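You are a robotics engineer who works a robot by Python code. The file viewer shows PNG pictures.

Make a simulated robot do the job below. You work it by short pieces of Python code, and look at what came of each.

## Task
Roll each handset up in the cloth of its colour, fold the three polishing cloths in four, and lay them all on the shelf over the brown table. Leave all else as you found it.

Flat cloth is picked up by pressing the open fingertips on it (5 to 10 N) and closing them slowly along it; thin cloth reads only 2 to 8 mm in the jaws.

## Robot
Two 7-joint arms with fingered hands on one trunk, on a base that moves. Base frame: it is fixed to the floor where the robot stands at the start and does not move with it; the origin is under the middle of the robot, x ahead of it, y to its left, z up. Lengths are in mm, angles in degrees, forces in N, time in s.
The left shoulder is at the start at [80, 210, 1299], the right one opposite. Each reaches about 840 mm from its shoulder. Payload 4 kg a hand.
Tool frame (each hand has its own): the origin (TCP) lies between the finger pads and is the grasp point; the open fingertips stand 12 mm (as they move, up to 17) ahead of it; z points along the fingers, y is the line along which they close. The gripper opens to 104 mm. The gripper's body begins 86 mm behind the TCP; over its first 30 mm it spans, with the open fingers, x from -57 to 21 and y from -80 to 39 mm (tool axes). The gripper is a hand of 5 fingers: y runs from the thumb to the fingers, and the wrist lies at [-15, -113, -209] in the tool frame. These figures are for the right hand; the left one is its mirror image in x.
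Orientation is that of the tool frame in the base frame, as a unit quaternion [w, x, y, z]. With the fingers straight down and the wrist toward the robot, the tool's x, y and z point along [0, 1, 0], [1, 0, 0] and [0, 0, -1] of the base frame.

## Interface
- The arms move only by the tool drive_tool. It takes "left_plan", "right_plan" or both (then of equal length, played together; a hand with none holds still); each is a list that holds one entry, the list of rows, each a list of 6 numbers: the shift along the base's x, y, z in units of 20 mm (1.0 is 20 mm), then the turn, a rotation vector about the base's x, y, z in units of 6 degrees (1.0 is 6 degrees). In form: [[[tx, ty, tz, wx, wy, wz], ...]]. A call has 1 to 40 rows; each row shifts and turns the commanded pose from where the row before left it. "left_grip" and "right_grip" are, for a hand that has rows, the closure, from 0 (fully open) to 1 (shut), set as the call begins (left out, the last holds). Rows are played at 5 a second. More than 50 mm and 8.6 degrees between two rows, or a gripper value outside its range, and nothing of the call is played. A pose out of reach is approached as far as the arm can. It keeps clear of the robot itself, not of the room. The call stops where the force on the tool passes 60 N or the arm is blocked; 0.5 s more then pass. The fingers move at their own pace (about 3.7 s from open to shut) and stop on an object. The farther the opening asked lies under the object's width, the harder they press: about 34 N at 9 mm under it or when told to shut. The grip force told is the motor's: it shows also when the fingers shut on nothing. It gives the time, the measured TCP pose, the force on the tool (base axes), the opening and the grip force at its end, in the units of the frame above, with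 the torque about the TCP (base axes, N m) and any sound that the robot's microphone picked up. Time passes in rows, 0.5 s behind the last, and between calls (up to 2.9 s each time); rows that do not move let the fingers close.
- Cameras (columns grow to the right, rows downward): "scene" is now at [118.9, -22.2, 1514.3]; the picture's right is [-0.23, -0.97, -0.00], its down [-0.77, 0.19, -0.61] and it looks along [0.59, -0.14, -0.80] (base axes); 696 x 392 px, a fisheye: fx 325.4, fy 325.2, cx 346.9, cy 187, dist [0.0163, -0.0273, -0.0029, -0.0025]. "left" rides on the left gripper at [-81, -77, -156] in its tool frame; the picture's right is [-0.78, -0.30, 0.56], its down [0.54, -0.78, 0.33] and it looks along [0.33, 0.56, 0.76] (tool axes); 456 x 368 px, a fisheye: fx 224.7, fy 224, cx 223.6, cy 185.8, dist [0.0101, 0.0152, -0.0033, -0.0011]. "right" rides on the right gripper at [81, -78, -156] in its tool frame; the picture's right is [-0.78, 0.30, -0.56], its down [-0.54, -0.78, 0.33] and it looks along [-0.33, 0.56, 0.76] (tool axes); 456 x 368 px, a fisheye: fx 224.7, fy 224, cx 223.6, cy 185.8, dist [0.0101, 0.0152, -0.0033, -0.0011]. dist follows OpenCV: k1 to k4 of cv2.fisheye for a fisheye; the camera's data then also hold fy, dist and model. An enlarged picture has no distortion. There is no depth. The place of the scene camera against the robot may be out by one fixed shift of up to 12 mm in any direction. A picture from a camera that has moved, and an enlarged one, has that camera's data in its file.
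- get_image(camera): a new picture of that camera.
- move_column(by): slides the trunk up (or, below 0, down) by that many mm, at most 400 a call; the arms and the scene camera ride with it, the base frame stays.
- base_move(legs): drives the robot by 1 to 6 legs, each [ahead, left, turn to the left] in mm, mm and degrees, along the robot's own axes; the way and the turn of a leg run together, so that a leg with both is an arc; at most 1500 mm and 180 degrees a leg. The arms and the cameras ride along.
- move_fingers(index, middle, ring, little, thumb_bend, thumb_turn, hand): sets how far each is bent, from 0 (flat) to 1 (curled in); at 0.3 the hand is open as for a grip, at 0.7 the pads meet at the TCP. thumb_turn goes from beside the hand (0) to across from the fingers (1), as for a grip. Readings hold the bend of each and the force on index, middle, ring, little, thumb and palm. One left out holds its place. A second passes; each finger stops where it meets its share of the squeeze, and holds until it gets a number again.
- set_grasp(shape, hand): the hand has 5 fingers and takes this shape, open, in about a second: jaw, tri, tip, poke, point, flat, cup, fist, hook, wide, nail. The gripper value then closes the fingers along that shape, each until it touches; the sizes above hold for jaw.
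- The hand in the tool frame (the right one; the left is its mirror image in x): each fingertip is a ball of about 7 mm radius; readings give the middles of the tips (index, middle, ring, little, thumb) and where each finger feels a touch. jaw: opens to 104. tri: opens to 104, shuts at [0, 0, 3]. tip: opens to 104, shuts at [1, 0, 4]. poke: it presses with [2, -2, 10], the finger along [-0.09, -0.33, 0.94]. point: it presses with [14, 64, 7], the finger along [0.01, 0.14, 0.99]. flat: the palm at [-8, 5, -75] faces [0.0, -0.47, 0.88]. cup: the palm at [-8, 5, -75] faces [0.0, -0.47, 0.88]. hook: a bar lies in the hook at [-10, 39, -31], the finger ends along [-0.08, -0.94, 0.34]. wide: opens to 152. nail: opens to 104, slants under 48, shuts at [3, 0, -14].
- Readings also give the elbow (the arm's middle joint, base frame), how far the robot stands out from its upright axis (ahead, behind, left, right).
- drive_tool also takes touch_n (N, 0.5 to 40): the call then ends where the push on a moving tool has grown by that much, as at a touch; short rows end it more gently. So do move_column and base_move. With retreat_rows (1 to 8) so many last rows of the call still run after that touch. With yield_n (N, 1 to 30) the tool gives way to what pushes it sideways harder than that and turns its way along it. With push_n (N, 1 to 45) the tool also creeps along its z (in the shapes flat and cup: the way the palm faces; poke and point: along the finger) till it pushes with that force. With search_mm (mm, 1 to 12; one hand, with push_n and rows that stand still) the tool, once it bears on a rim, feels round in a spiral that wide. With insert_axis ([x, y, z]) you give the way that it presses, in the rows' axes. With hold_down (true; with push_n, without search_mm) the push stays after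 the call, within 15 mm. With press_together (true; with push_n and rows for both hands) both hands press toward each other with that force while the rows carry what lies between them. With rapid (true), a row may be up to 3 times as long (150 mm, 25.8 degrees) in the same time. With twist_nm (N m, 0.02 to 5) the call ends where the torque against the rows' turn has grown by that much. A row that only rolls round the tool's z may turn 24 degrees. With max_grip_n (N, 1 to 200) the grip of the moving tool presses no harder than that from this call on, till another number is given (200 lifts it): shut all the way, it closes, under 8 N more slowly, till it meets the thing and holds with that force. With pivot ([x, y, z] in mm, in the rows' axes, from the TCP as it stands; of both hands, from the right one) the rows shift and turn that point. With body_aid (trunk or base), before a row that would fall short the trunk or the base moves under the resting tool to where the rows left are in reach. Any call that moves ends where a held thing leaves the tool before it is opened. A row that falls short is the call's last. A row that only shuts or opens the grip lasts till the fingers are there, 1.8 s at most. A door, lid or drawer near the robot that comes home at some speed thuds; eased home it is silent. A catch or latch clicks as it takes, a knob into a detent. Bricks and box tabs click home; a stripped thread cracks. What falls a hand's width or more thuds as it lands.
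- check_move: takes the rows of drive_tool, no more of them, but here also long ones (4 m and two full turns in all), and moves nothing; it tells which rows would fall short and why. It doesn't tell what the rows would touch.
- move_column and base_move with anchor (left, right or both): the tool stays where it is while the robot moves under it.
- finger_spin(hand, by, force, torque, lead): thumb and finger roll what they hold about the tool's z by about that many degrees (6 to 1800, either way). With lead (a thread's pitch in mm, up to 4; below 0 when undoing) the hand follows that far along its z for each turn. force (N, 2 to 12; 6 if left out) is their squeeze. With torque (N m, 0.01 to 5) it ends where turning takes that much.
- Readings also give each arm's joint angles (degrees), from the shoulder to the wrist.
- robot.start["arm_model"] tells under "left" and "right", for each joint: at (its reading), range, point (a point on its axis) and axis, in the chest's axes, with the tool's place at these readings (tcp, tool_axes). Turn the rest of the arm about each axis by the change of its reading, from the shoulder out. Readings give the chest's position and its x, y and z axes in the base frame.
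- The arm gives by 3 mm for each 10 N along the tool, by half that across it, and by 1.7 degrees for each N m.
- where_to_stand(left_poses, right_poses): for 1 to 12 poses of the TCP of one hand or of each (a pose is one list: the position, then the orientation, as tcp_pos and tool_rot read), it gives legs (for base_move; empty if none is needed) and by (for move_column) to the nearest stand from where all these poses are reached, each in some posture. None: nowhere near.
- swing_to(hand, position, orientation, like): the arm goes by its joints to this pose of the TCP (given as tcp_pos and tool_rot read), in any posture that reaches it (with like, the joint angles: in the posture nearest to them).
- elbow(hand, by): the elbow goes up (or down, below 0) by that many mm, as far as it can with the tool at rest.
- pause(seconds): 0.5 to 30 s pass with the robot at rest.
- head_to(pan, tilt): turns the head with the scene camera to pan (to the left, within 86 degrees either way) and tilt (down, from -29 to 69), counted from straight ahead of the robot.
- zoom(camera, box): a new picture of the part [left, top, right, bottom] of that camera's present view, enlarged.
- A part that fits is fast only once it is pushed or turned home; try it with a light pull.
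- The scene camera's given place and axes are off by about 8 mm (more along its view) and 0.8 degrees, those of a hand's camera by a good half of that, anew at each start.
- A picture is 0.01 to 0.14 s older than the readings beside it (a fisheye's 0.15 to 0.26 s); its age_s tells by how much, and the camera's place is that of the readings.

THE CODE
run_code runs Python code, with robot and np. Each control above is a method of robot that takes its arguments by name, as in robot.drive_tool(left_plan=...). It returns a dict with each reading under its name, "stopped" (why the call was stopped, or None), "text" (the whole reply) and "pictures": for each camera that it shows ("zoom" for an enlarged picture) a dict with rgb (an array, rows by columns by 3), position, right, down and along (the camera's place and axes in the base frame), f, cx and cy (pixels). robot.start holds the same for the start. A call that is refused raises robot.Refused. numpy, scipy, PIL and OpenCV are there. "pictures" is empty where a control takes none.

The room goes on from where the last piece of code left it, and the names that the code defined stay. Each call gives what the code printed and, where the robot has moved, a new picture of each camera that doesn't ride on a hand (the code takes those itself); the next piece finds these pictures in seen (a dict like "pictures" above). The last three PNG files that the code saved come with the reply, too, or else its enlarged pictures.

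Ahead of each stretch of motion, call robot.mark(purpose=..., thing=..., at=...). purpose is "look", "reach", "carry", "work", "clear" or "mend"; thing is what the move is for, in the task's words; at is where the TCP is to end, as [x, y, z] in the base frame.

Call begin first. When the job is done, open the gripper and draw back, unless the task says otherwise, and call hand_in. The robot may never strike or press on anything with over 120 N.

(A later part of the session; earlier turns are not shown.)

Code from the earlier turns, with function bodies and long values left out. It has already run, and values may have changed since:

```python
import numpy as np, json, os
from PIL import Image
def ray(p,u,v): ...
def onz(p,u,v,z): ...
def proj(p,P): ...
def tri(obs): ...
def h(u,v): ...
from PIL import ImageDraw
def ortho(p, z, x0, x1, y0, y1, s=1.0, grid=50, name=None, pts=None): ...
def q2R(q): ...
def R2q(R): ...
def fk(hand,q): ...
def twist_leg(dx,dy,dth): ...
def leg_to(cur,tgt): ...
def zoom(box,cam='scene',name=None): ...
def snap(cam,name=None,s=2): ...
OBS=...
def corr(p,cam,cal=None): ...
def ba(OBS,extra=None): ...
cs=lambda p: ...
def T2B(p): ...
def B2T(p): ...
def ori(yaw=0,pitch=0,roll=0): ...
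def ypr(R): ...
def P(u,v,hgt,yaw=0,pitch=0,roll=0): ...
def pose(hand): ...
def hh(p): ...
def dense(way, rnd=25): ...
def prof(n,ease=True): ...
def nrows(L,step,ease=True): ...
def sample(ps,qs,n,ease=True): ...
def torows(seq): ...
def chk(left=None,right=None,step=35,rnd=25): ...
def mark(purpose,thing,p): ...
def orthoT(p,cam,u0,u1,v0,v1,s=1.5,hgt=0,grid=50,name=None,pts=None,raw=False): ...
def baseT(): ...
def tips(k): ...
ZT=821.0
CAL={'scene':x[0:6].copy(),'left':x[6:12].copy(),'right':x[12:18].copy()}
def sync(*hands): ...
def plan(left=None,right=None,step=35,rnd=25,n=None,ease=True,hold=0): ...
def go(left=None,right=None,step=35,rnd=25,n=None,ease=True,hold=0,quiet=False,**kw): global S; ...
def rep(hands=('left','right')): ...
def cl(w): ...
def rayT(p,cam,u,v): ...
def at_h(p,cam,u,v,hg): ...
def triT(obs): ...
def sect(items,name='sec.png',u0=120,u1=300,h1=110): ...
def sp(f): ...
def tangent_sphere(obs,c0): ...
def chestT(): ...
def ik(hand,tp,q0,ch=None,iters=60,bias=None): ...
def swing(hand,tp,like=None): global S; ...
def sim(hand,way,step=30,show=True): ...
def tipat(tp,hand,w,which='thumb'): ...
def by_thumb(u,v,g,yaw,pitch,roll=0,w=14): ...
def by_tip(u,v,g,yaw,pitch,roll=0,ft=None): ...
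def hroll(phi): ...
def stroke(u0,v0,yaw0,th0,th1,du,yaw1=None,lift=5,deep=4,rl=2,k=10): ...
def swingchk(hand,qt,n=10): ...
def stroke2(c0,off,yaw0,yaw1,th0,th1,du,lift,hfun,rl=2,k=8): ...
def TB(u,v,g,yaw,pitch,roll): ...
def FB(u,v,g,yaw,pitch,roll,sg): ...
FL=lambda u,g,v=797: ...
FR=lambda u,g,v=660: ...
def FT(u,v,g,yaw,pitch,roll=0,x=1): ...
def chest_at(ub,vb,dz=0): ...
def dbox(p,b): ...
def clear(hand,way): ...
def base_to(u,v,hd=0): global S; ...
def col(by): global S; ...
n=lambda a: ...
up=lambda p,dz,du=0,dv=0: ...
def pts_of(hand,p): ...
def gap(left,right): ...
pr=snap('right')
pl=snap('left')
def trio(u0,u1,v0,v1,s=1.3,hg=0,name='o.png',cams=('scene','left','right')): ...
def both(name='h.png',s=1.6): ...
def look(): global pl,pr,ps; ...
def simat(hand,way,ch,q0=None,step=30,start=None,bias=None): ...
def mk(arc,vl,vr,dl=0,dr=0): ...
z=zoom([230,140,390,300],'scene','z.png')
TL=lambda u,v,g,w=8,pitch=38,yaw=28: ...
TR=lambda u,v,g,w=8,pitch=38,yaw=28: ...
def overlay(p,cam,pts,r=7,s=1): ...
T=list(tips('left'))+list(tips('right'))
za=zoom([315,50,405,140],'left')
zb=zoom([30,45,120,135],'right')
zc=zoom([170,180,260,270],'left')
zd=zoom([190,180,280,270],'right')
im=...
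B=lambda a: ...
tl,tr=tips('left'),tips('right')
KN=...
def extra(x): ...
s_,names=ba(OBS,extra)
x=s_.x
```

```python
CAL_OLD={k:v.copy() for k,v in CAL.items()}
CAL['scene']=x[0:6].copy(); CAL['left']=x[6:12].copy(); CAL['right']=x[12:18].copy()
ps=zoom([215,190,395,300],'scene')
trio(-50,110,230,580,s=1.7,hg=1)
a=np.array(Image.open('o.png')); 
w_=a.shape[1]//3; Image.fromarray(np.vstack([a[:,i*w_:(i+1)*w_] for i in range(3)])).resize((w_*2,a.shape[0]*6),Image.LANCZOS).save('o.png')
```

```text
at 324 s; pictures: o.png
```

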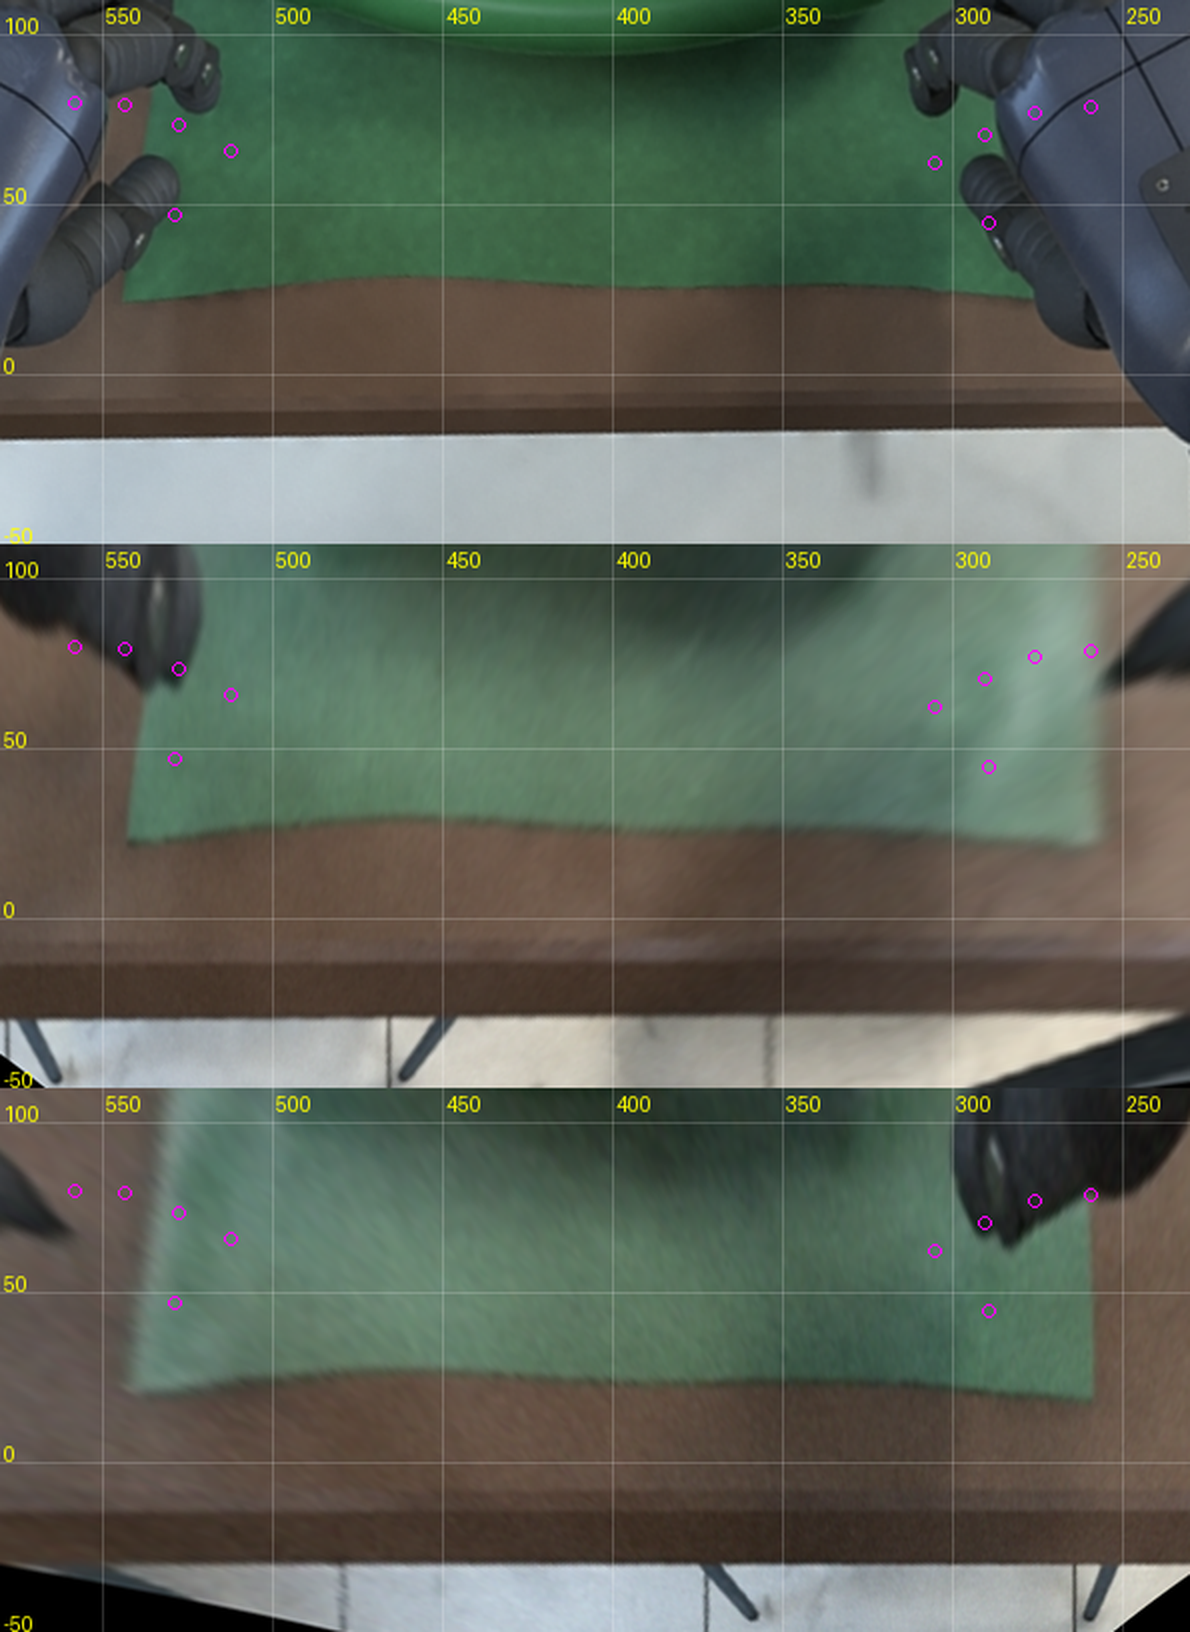

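```python
mark('work','green cloth',TR(-2,285,8,14))
go(left=[TL(48,521,7.5,12)],right=[TR(48,285,7.5,14)],n=3)
print(tips('left')[4],tips('right')[4])
```

```text
L [ 56.7 517.5  19.1] ypr [-27.8  37.7  -0.2] F [1.3 0.5 2.2] w 12.9 gf 0.1 ff [0.1, 0.0, 0.1, 0.1, 1.4, 0.0] q [-39, -12, 33, 79, 106, -23, -107]
R [ 57.6 289.1  19.3] ypr [27.9 38.   0.1] F [-0.8  0.1  2.3] w 14.4 gf 0.1 ff [0.0, 0.0, 0.0, 0.0, 0.5, 0.0] q [66, -14, -43, 79, 80, -45, -106]
[ 48.6 521.3   8.1] [ 49.  284.8   7.6]
at 326 s; pictures: scene
```

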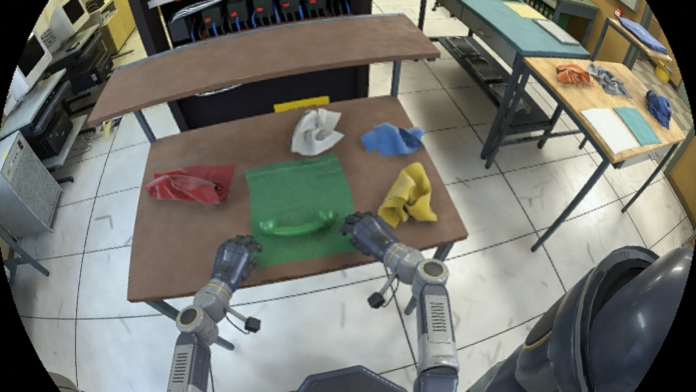

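```python
go(left=[TL(48,521,5.2,12)],right=[TR(48,285,5.0,14)],n=1)
go(left=[TL(-2,521,5.2,12)],right=[TR(-1,285,5.0,14)],n=8)
print(tips('left')[4],tips('right')[4])
look(); both(s=2); z=zoom([225,160,385,320],'scene','z.png')
```

```text
L [ 55.8 517.4  18.1] ypr [-28.   37.8  -0.3] F [1.5 0.8 4.4] w 13.7 gf 0.1 ff [0.0, 0.0, 0.1, 0.1, 1.6, 0.1] q [-38, -12, 32, 79, 107, -23, -108]
R [ 56.8 288.7  18.3] ypr [27.9 38.2  0.1] F [-2.1 -2.3  7.1] w 13.3 gf 0.1 ff [0.0, 0.1, 0.1, 0.0, 1.9, 0.0] q [66, -14, -43, 78, 80, -45, -106]
L [  7.6 516.6  19.3] ypr [-27.8  38.   -0.3] F [3.1 0.9 6.6] w 13.3 gf 0.1 ff [0.0, 0.1, 0.1, 0.0, 3.0, 0.0] q [-32, -20, 22, 85, 121, -21, -119]
R [  9.2 288.1  19.1] ypr [28.  38.2 -0.2] F [ 4.1 -0.1  6.5] w 16.7 gf 0.0 ff [0.1, 0.0, 0.0, 0.1, 1.9, 0.0] q [64, -23, -31, 84, 77, -54, -111]
[ -0.8 521.7   8.6] [  0.1 283.2   8.7]
at 329 s; pictures: scene, h.png, z.png
```

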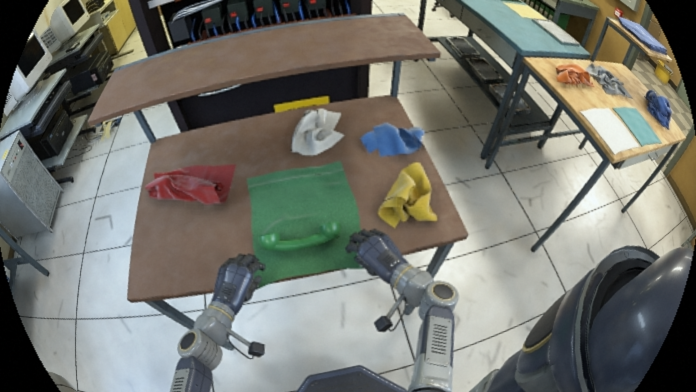

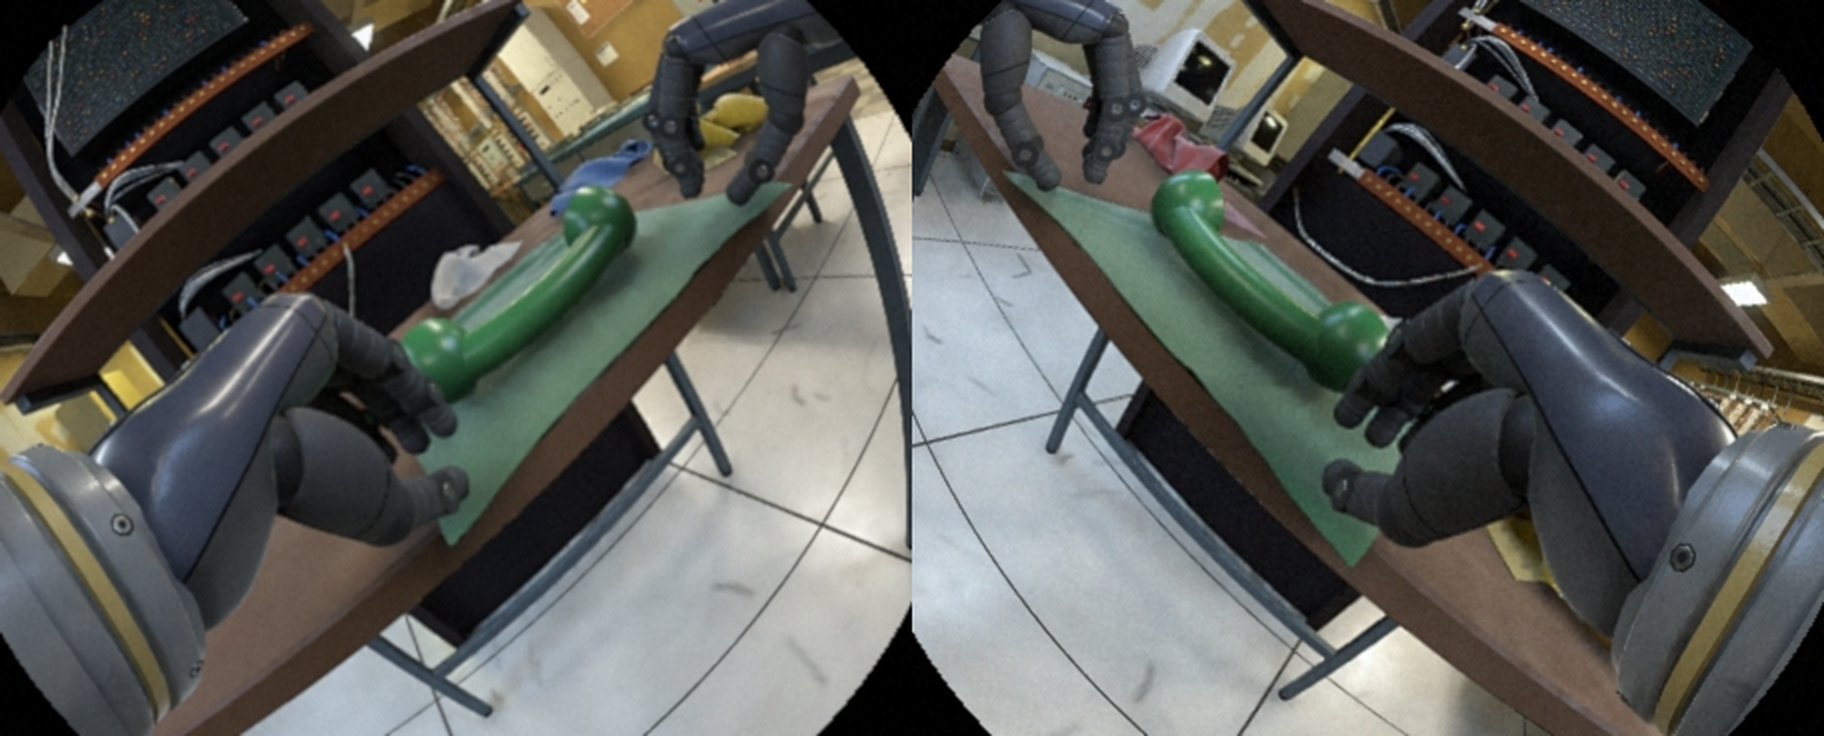

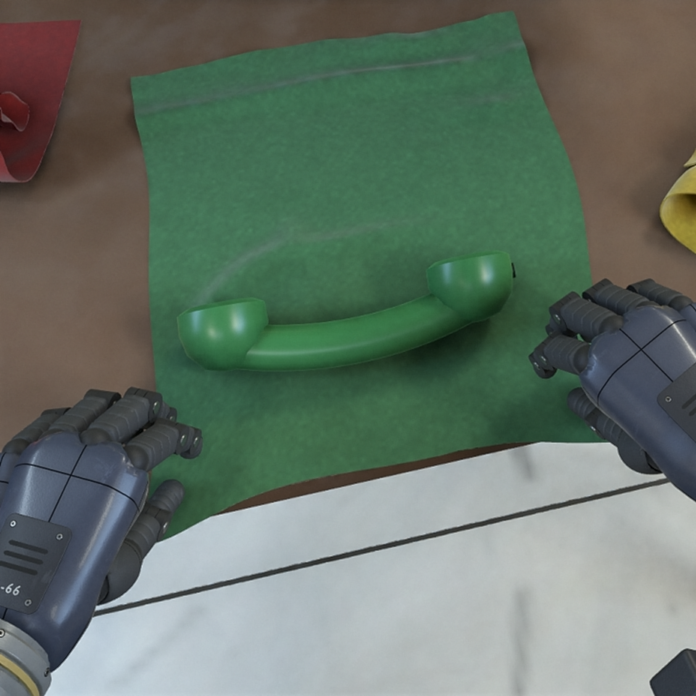

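```python
mark('reach','green cloth',TR(-22,285,-19,44))
go(left=[TL(-3,521,20,14),TL(-44,524,16,30),TL(-46,524,-16,44),TL(-26,521,-19,44)],right=[TR(-2,285,20,14),TR(-43,282,16,30),TR(-45,282,-16,44),TR(-25,285,-19,44)],left_grip=cl(44),right_grip=cl(44),n=11,rnd=10)
print(tips('left'),tips('right'))
look(); both(s=2)
za=zoom([315,50,425,160],'left'); zb=zoom([10,45,120,155],'right'); zc=zoom([170,180,280,290],'left'); zd=zoom([170,180,280,290],'right')
def quad(a,b,c,d,name='o.png'): Image.fromarray(np.vstack([np.hstack([a['rgb'],b['rgb']]),np.hstack([c['rgb'],d['rgb']])])).save(name)
quad(za,zb,zc,zd)
```

```text
L [ -6.2 511.    1.3] ypr [-27.8  38.   -0.3] F [ 0.6 -0.4  0.5] w 42.6 gf 0.0 ff [0.0, 0.1, 0.0, 0.1, 0.0, 0.1] q [-24, -21, 15, 82, 126, -23, -127]
R [ -4.8 294.5   1.5] ypr [28. 38. -0.] F [-1.3 -0.6 -0.5] w 42.9 gf 0.0 ff [0.1, 0.0, 0.1, 0.1, 0.0, 0.1] q [64, -25, -28, 82, 78, -56, -116]
[[ 13.4 493.4  16.4]
 [ 21.2 508.4  16.2]
 [ 27.1 525.3  19. ]
 [ 29.2 540.4  31.1]
 [-25.2 521.  -19.7]] [[ 14.6 311.5  16.1]
 [ 22.7 296.6  16.2]
 [ 28.4 281.9  19.8]
 [ 30.5 264.8  30.1]
 [-24.  284.3 -19.8]]
at 332 s; pictures: scene, h.png, o.png
```

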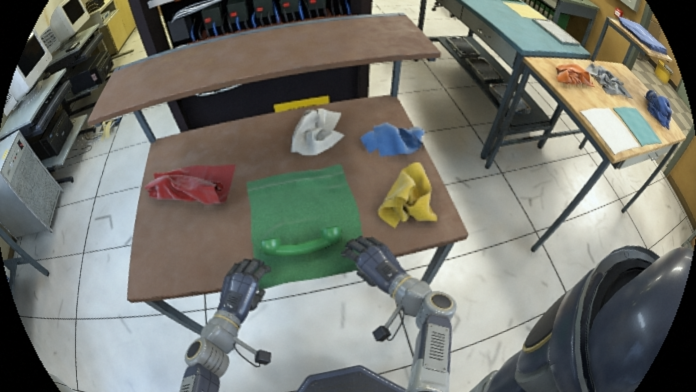

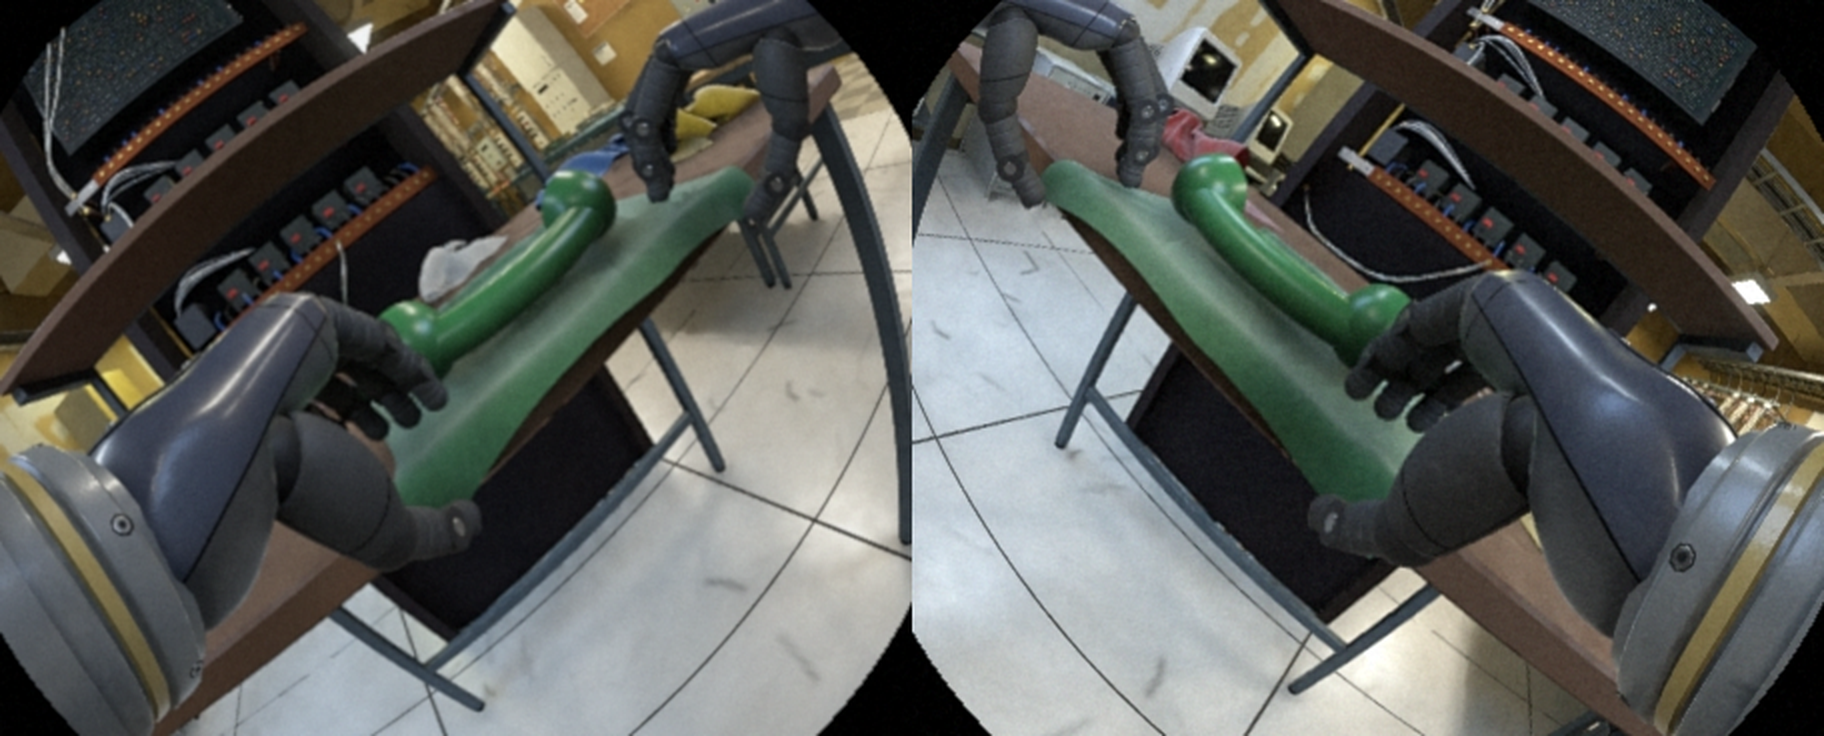

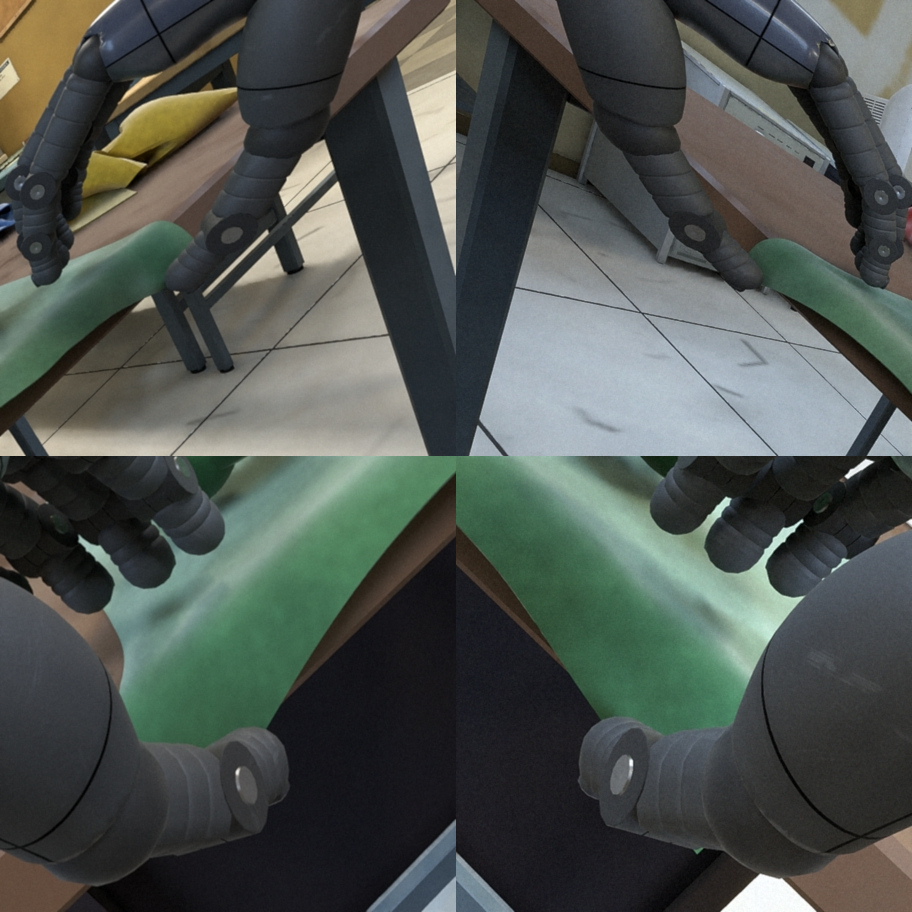

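```python
def at_v(p,cam,x,y,v):
    o,d=rayT(p,cam,x,y); return o+d*(v-o[1])/d[1]
def at_u(p,cam,x,y,u):
    o,d=rayT(p,cam,x,y); return o+d*(u-o[0])/d[0]
print('right corner',at_v(zd,'right',241,397,262),at_u(zd,'right',241,397,-15),at_u(zd,'right',241,397,-22))
print('right side edge',[at_v(za,'left',x,y,262).round() for x,y in [(30,285),(100,248),(160,221),(185,232),(195,245)]])
print('left side edge',[at_v(zb,'right',x,y,541).round() for x,y in [(400,272),(350,245),(318,238),(295,250),(309,293)]])
for uu in (-12,-20):
    print(uu,'edge by right cam',[at_u(zd,'right',x,y,uu).round() for x,y in [(0,75),(55,145),(100,200),(143,260)]])
    print(uu,'edge by left cam',[at_u(zc,'left',x,y,uu).round() for x,y in [(455,22),(380,95),(320,180),(270,270)]])
z=zoom([225,180,385,340],'scene','z.png'); ps=z; trio(-60,160,230,580,s=1.5)
```

```text
right corner [-32.7 262.  -17.5] [-15.  258.3 -28.4] [-22.  259.8 -24.1]
right side edge [array([ 85., 262.,  -3.]), array([ 26., 262.,   2.]), array([ -9., 262.,   2.]), array([-17., 262.,  -8.]), array([-18., 262., -16.])]
left side edge [array([ 44., 541.,   1.]), array([  8., 541.,   4.]), array([ -8., 541.,  -0.]), array([-15., 541., -12.]), array([ -0., 541., -33.])]
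-12 edge by right cam [array([-12., 345., -14.]), array([-12., 325., -18.]), array([-12., 309., -20.]), array([-12., 293., -23.])]
-12 edge by left cam [array([-12., 442., -10.]), array([-12., 467., -11.]), array([-12., 491., -16.]), array([-12., 514., -24.])]
-20 edge by right cam [array([-20., 342., -10.]), array([-20., 323., -13.]), array([-20., 308., -15.]), array([-20., 293., -18.])]
-20 edge by left cam [array([-20., 445.,  -7.]), array([-20., 469.,  -7.]), array([-20., 492., -12.]), array([-20., 514., -19.])]
at 332 s; pictures: z.png, o.png
```

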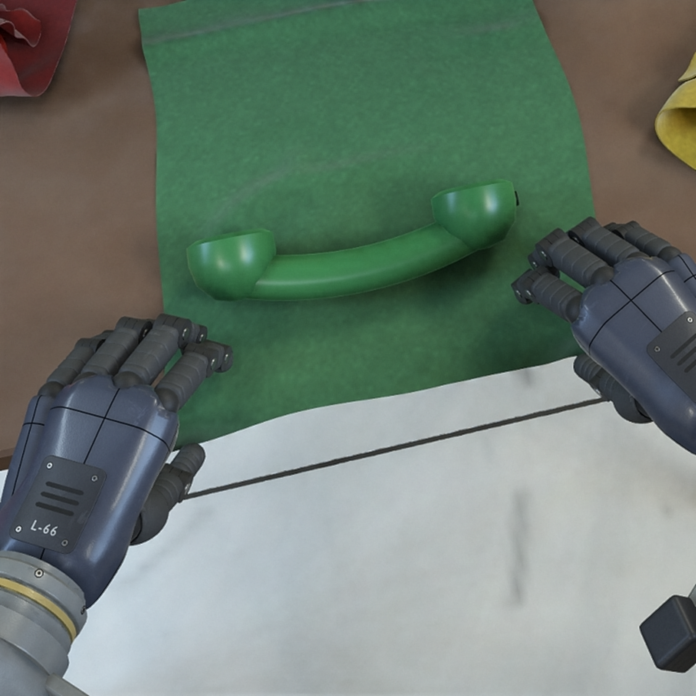

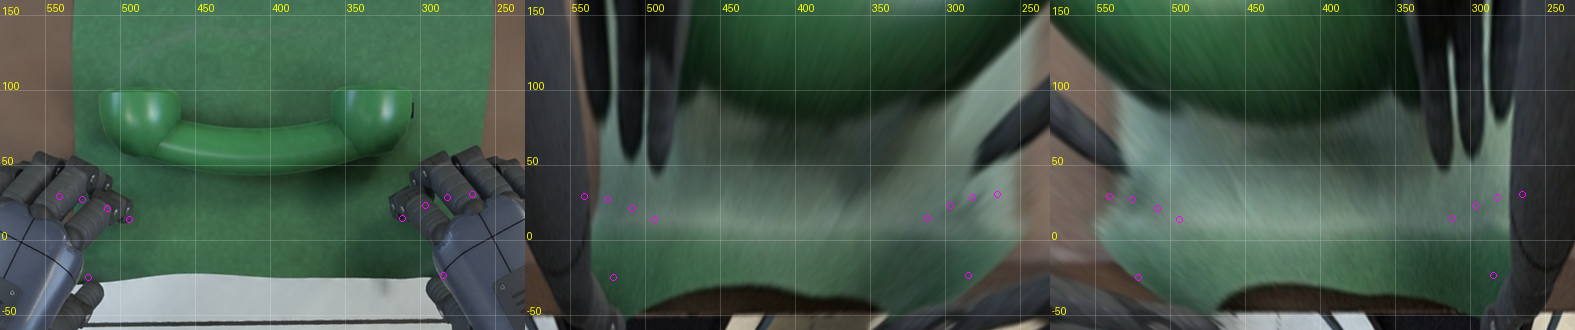

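```python
def FL(u,v,g,w,pitch=45,yaw=28): return by_tip(u,v,g,-yaw,pitch,0,[11,w/2+7.5,4])
def FR(u,v,g,w,pitch=45,yaw=28): return by_tip(u,v,g,yaw,pitch,0,[-11,w/2+7.5,4])
wl=[FL(6,517,18,60,42),FL(2,517,6,60)]; wr=[FR(7,288,18,60,42),FR(3,288,6,60)]
sim('left',wl); sim('right',wr)
mark('mend','green cloth',FR(16,288,6,60))
go(left=wl,right=wr,left_grip=cl(60),right_grip=cl(60),n=5,rnd=5)
print(tips('left'),tips('right'))
```

```text
end [ -12.  -21.   10.   72.  137.  -39. -144.    0.] min [ -24.  -22.   10.   72.  125.  -39. -144.    0.] max [ -12.  -21.   15.   82.  137.  -23. -127.    0.] elbow [-472.1  641.2  219.1]
end [  65.  -23.  -22.   72.   88.  -66. -129.    0.] min [  64.  -25.  -29.   72.   78.  -66. -129.    0.] max [  65.  -23.  -22.   82.   88.  -56. -116.    0.] elbow [-413.1  317.5  224.5]
L [-28.1 520.9 -17.2] ypr [-28.   45.1   0.2] F [1.6 0.5 1.7] w 59.7 gf 0.2 ff [0.0, 0.0, 0.0, 0.1, 0.0, 0.0] q [-11, -21, 10, 72, 136, -40, -144]
R [-26.3 283.  -17.2] ypr [27.8 44.8  0.1] F [-1.1 -0.2  1.6] w 60.4 gf 0.2 ff [0.1, 0.1, 0.0, 0.1, 0.0, 0.0] q [65, -23, -22, 72, 88, -66, -129]
[[ -4.6 501.7   7.4]
 [  4.  516.8   6.4]
 [  8.4 533.    9.5]
 [  9.1 551.   19.4]
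 [-50.  532.1 -46.2]] [[ -2.9 302.6   7.3]
 [  5.  287.2   6.3]
 [  9.7 270.8   8.6]
 [ 11.5 253.5  19.2]
 [-48.8 271.6 -46.8]]
at 333 s; pictures: scene
```

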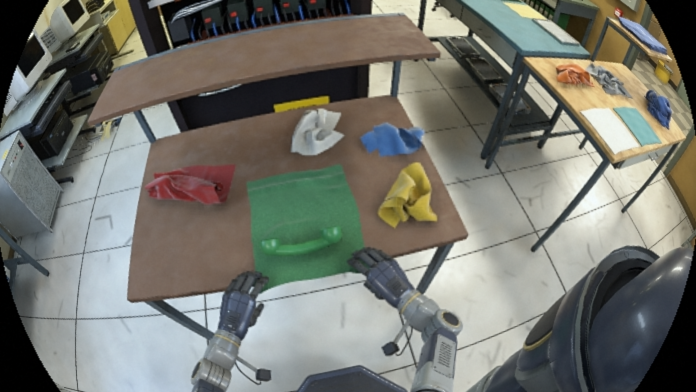

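```python
look(); both(s=2)
def sidez(name='o.png',half=50):
    out=[]
    for cam,k in (('left','right'),('right','left'),('left','left'),('right','right')):
        p={'left':pl,'right':pr}[cam]; uv=proj(corr(p,cam),T2B(pose(k)[0])); 
        x0=float(np.clip(uv[0]-half,0,456-2*half)); y0=float(np.clip(uv[1]-half,0,368-2*half))
        out.append(zoom([x0,y0,x0+2*half,y0+2*half],cam))
    quad(*out,name=name); return out
za,zb,zc,zd=sidez()
```

```text
at 334 s; pictures: h.png, o.png
```

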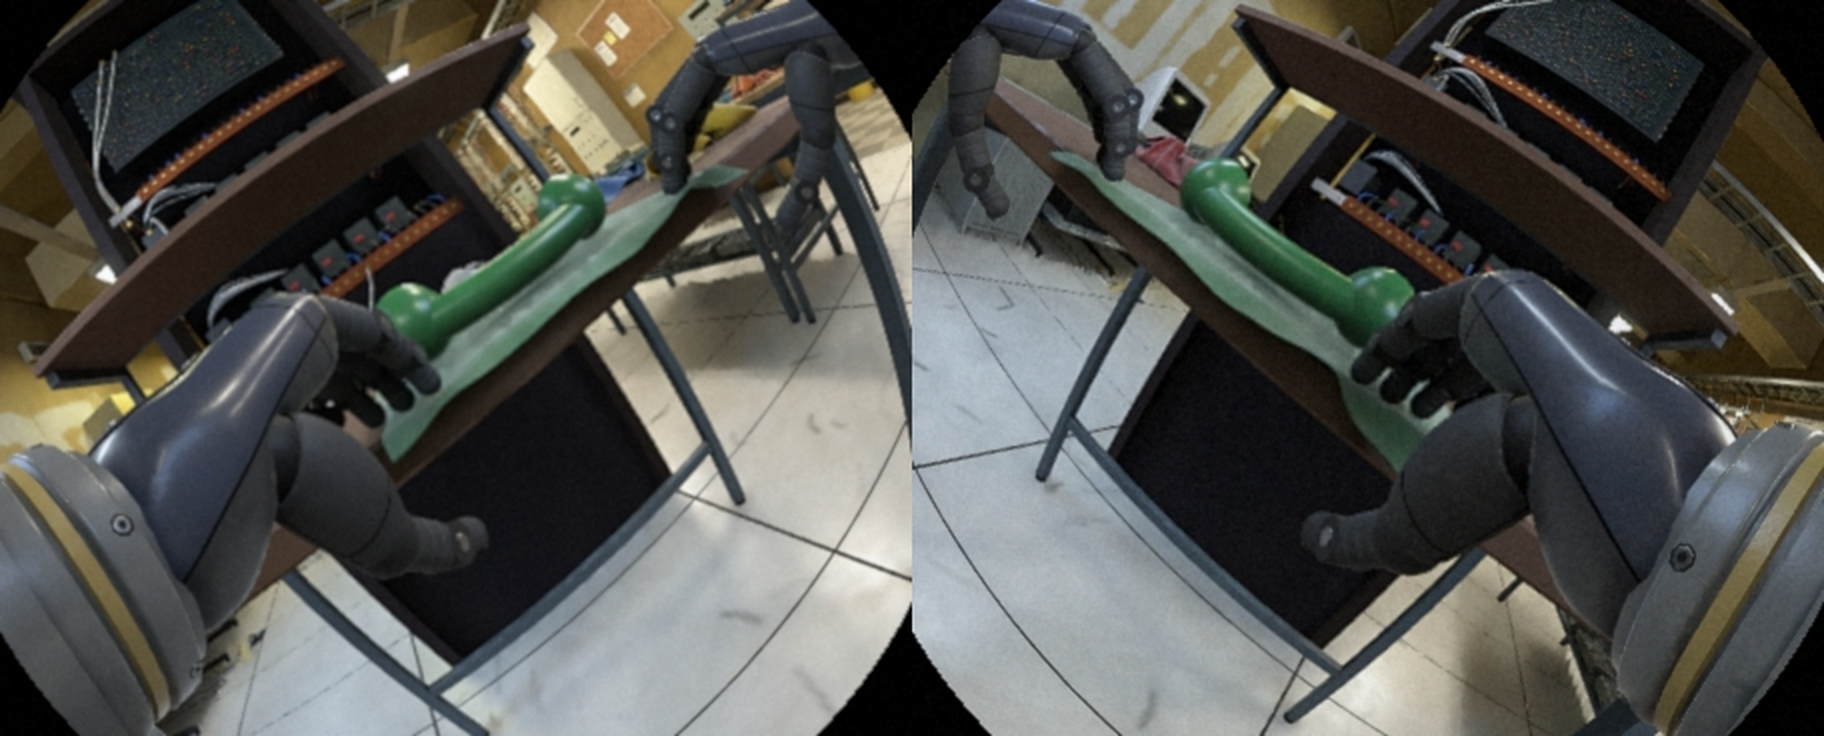

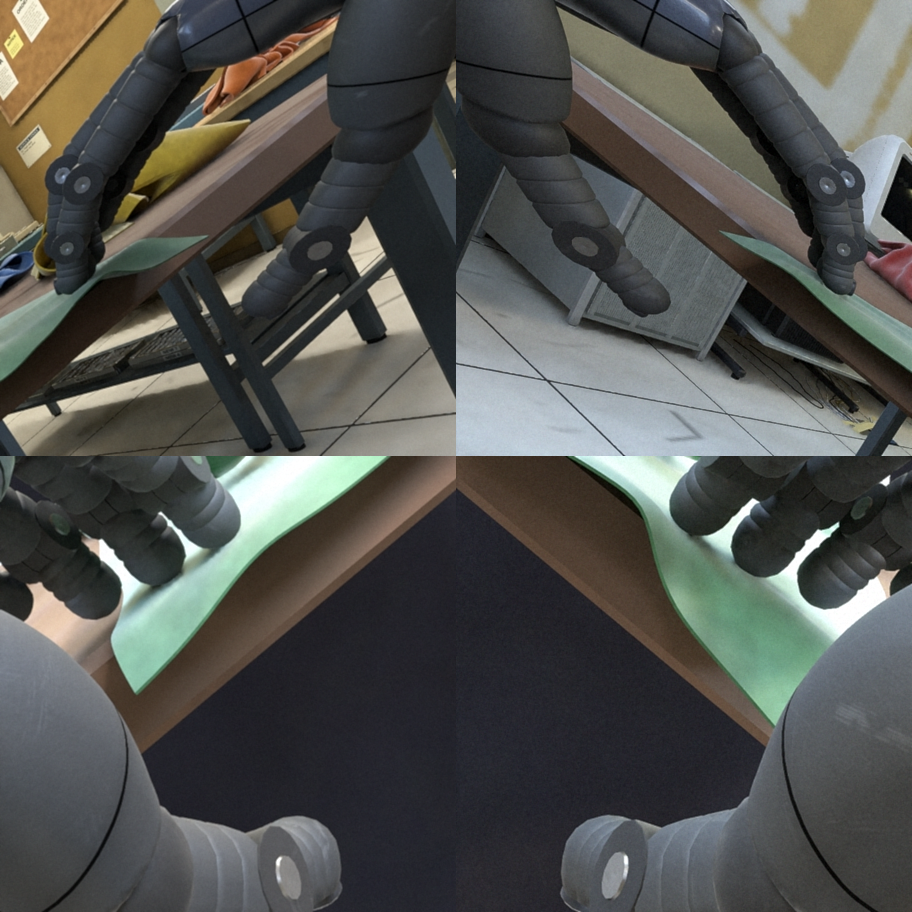

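```python
print(triT([(zc,'left',138,237),(zb,'right',264,231)]), at_v(za,'left',207,236,260))
mark('reach','green cloth',TR(-20,284,-1,0,45))
go(left=[FL(3,517,6.5,22)],right=[FR(4,288,6.5,22)],left_grip=cl(22),right_grip=cl(22),n=6,ease=False)
print(tips('left'),tips('right'))
look(); za,zb,zc,zd=sidez()
```

```text
(array([-37.3, 537.3,  -5.9]), array([0.4, 0.4])) [-32.3 260.  -12.9]
L [-14.9 514.5  -3.7] ypr [-27.9  44.9   0.1] F [-0.   0.2  0.5] w 23.6 gf 9.2 ff [0.1, 0.0, 0.0, 0.0, 0.0, 0.0] q [-12, -20, 10, 75, 135, -36, -141]
R [-13.5 289.8  -3.4] ypr [28.  44.9 -0. ] F [-0.3  0.3 -0.5] w 22.4 gf 9.0 ff [0.1, 0.0, 0.1, 0.1, 0.0, 0.0] q [65, -24, -25, 75, 88, -63, -126]
[[ -5.1 503.2   6.7]
 [  4.  516.9   7.9]
 [  7.6 533.5   5.9]
 [  8.4 550.8  17.8]
 [-22.1 517.2 -13.2]] [[ -5.1 300.3   6.5]
 [  3.8 286.5   8. ]
 [  9.6 270.7   7.4]
 [ 10.6 253.5  18.5]
 [-17.  289.9  -3.8]]
at 336 s; pictures: scene, o.png
```

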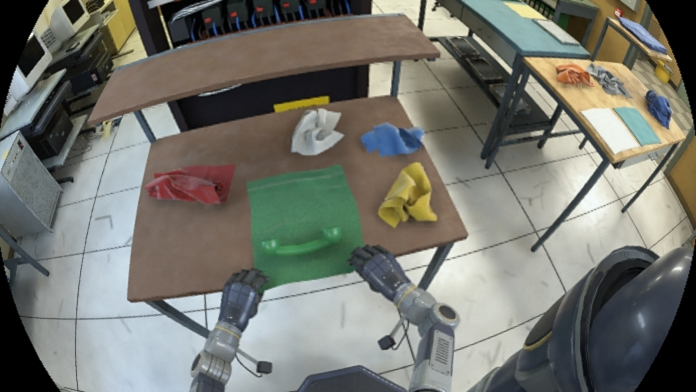

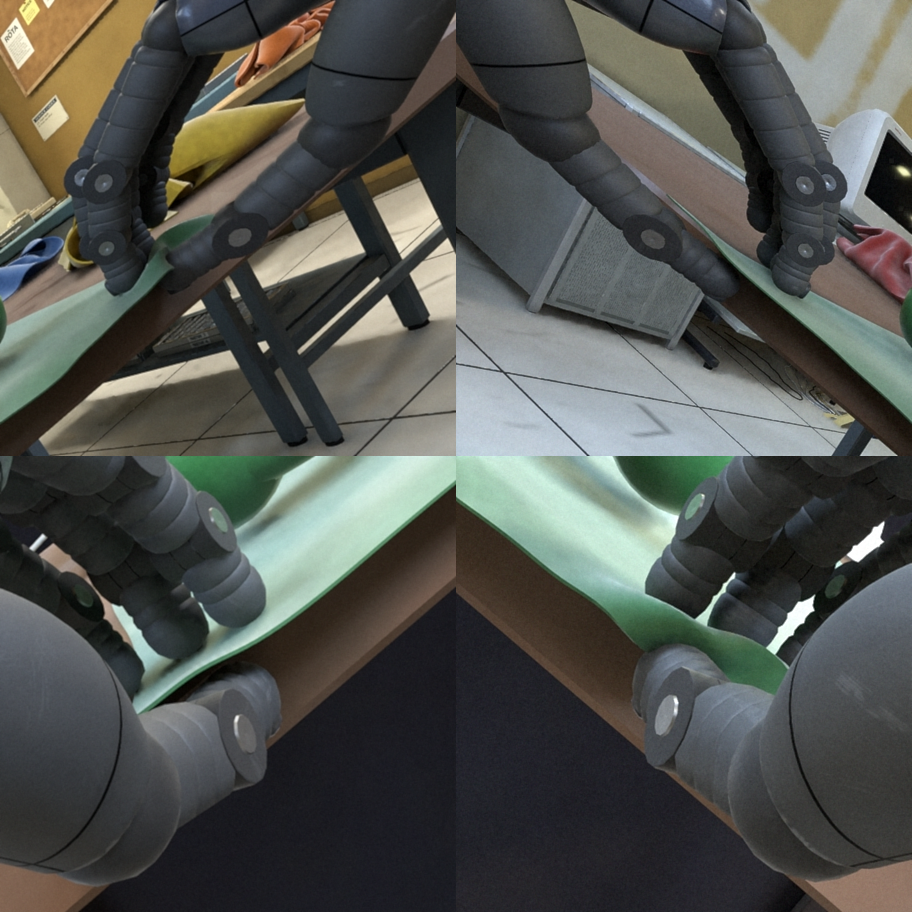

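```python
go(left=[TL(-20,519,2,0,45)],right=[TR(-19,287,3,0,45)],left_grip=1,right_grip=1,max_grip_n=12,n=3,hold=2)
print(tips('left'),tips('right'))
look(); za,zb,zc,zd=sidez(); z=zoom([225,180,385,340],'scene','z.png')
```

```text
L [-16.2 517.5   9.3] ypr [-27.9  44.8   0.2] F [ 0.4 -0.1 -0.9] w 7.6 gf 12.2 ff [0.1, 0.0, 0.1, 0.1, 0.0, 0.0] q [-15, -22, 11, 79, 135, -34, -139]
R [-15.  287.4  10.4] ypr [28.  44.8  0. ] F [ 0.7 -0.2 -1.8] w 8.4 gf 11.9 ff [0.0, 0.1, 0.0, 0.1, 0.0, 0.0] q [66, -25, -24, 79, 86, -64, -124]
[[-11.1 507.8  13.1]
 [ -4.4 523.9  14.1]
 [  0.6 539.4  14.5]
 [  1.7 556.6  25. ]
 [-18.3 517.8   7.2]] [[ -9.2 298.3  15.7]
 [ -2.6 281.6  15.2]
 [  2.5 264.8  15.3]
 [  4.  250.   26.4]
 [-16.  288.1  10.4]]
at 338 s; pictures: scene, o.png, z.png
```

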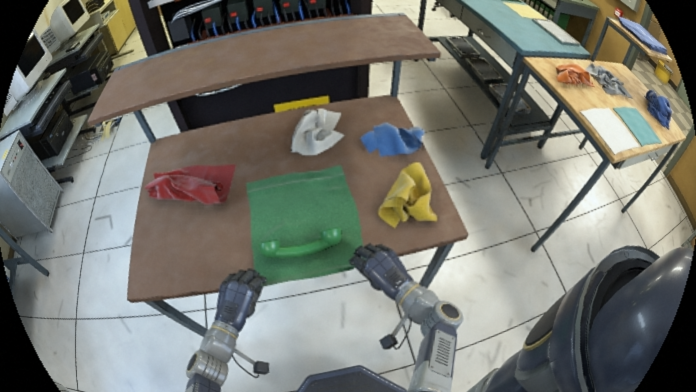

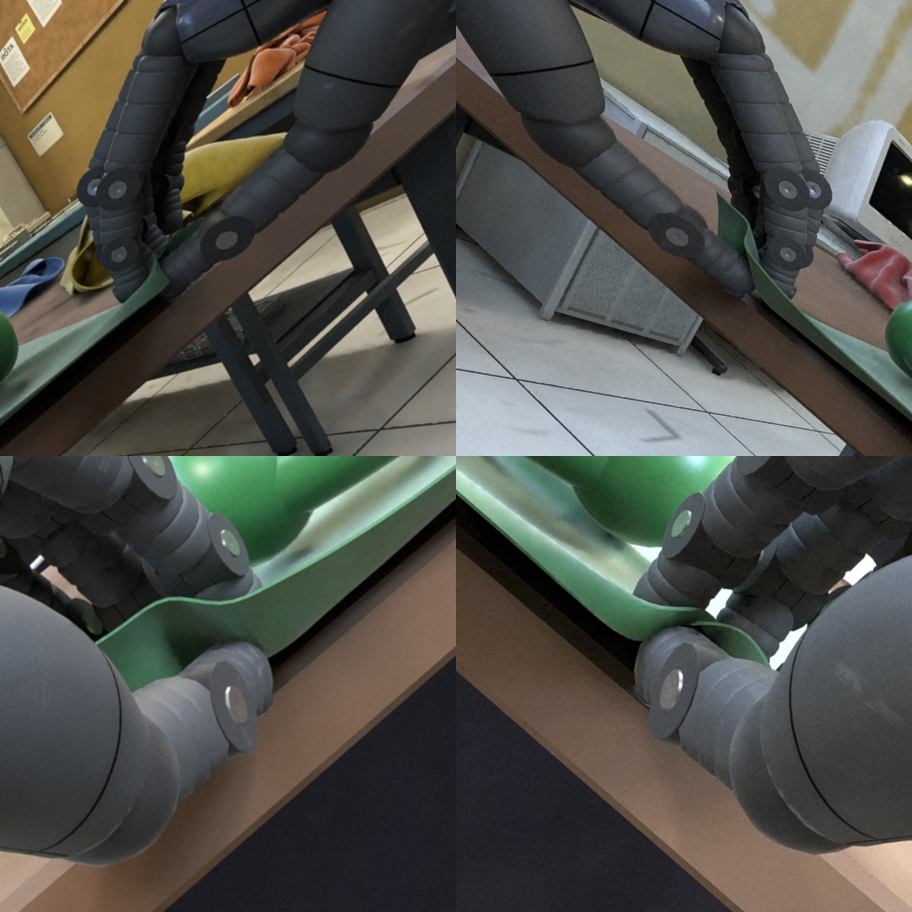

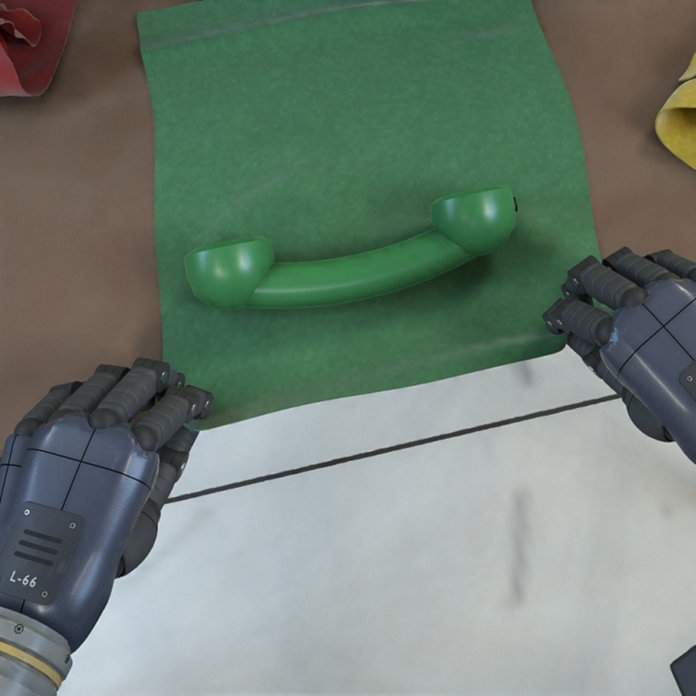

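```python
def mk2(arc,vl,vr,ro=0): return [P(u,vl,hg,-y,p,-ro) for u,hg,p,y in arc],[P(u,vr,hg,y,p,ro) for u,hg,p,y in arc]
arcA=[(-2,48,34,26),(35,80,20,22),(85,96,5,18)]
arcB=[(130,84,-8,15),(158,54,-16,13),(163,26,-20,12)]
wl,wr=mk2(arcA+arcB,519,288)
sim('left',wl); sim('right',wr); gap(wl,wr)
r=robot.check_move(**plan(wl,wr,25)); print(r['text'][:100])
if 'every row' in r['text']:
    mark('work','green cloth',wr[-1])
    go(left=wl[:3],right=wr[:3],step=18)
    look(); both(s=2); z=zoom([225,150,385,310],'scene','z.png')
```

```text
end [-107.  -27.  112.   92.  164.  101. -150.  430.] min [-107.  -50.   12.   79.  117.  -34. -171.    0.] max [-16. -18. 112. 107. 164. 101. -93. 430.] elbow [-330.7  746.7  221.9]
end [107. -55. -90.  65. -46. -63. -42. 245.] min [  62.  -56.  -95.   65.  -46.  -66. -124.    0.] max [107.  -9. -24. 103.  86. -48. -30. 245.] elbow [-297.5  441.   323.5]
hand gap min 33 at 30 end 33
every row is in reach
left fingertips at the last pose, as now bent (base frame): [[1006.0, -90.0, 8
L [ 86.9 518.5  95.9] ypr [-17.9   4.8   0.1] F [-0.1 -4.2 -0.7] w 4.2 gf 12.1 ff [0.0, 0.1, 0.0, 0.1, 0.0, 0.1] q [-11, 10, 4, 96, 7, -64, -11]
R [ 87.7 287.7  96.3] ypr [17.9  4.9 -0.3] F [0.  3.5 1. ] w 8.4 gf 12.0 ff [0.0, 0.0, 0.0, 0.0, 0.0, 0.0] q [40, 16, -57, 96, 13, -62, 1]
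at 342 s; pictures: scene, h.png, z.png
```

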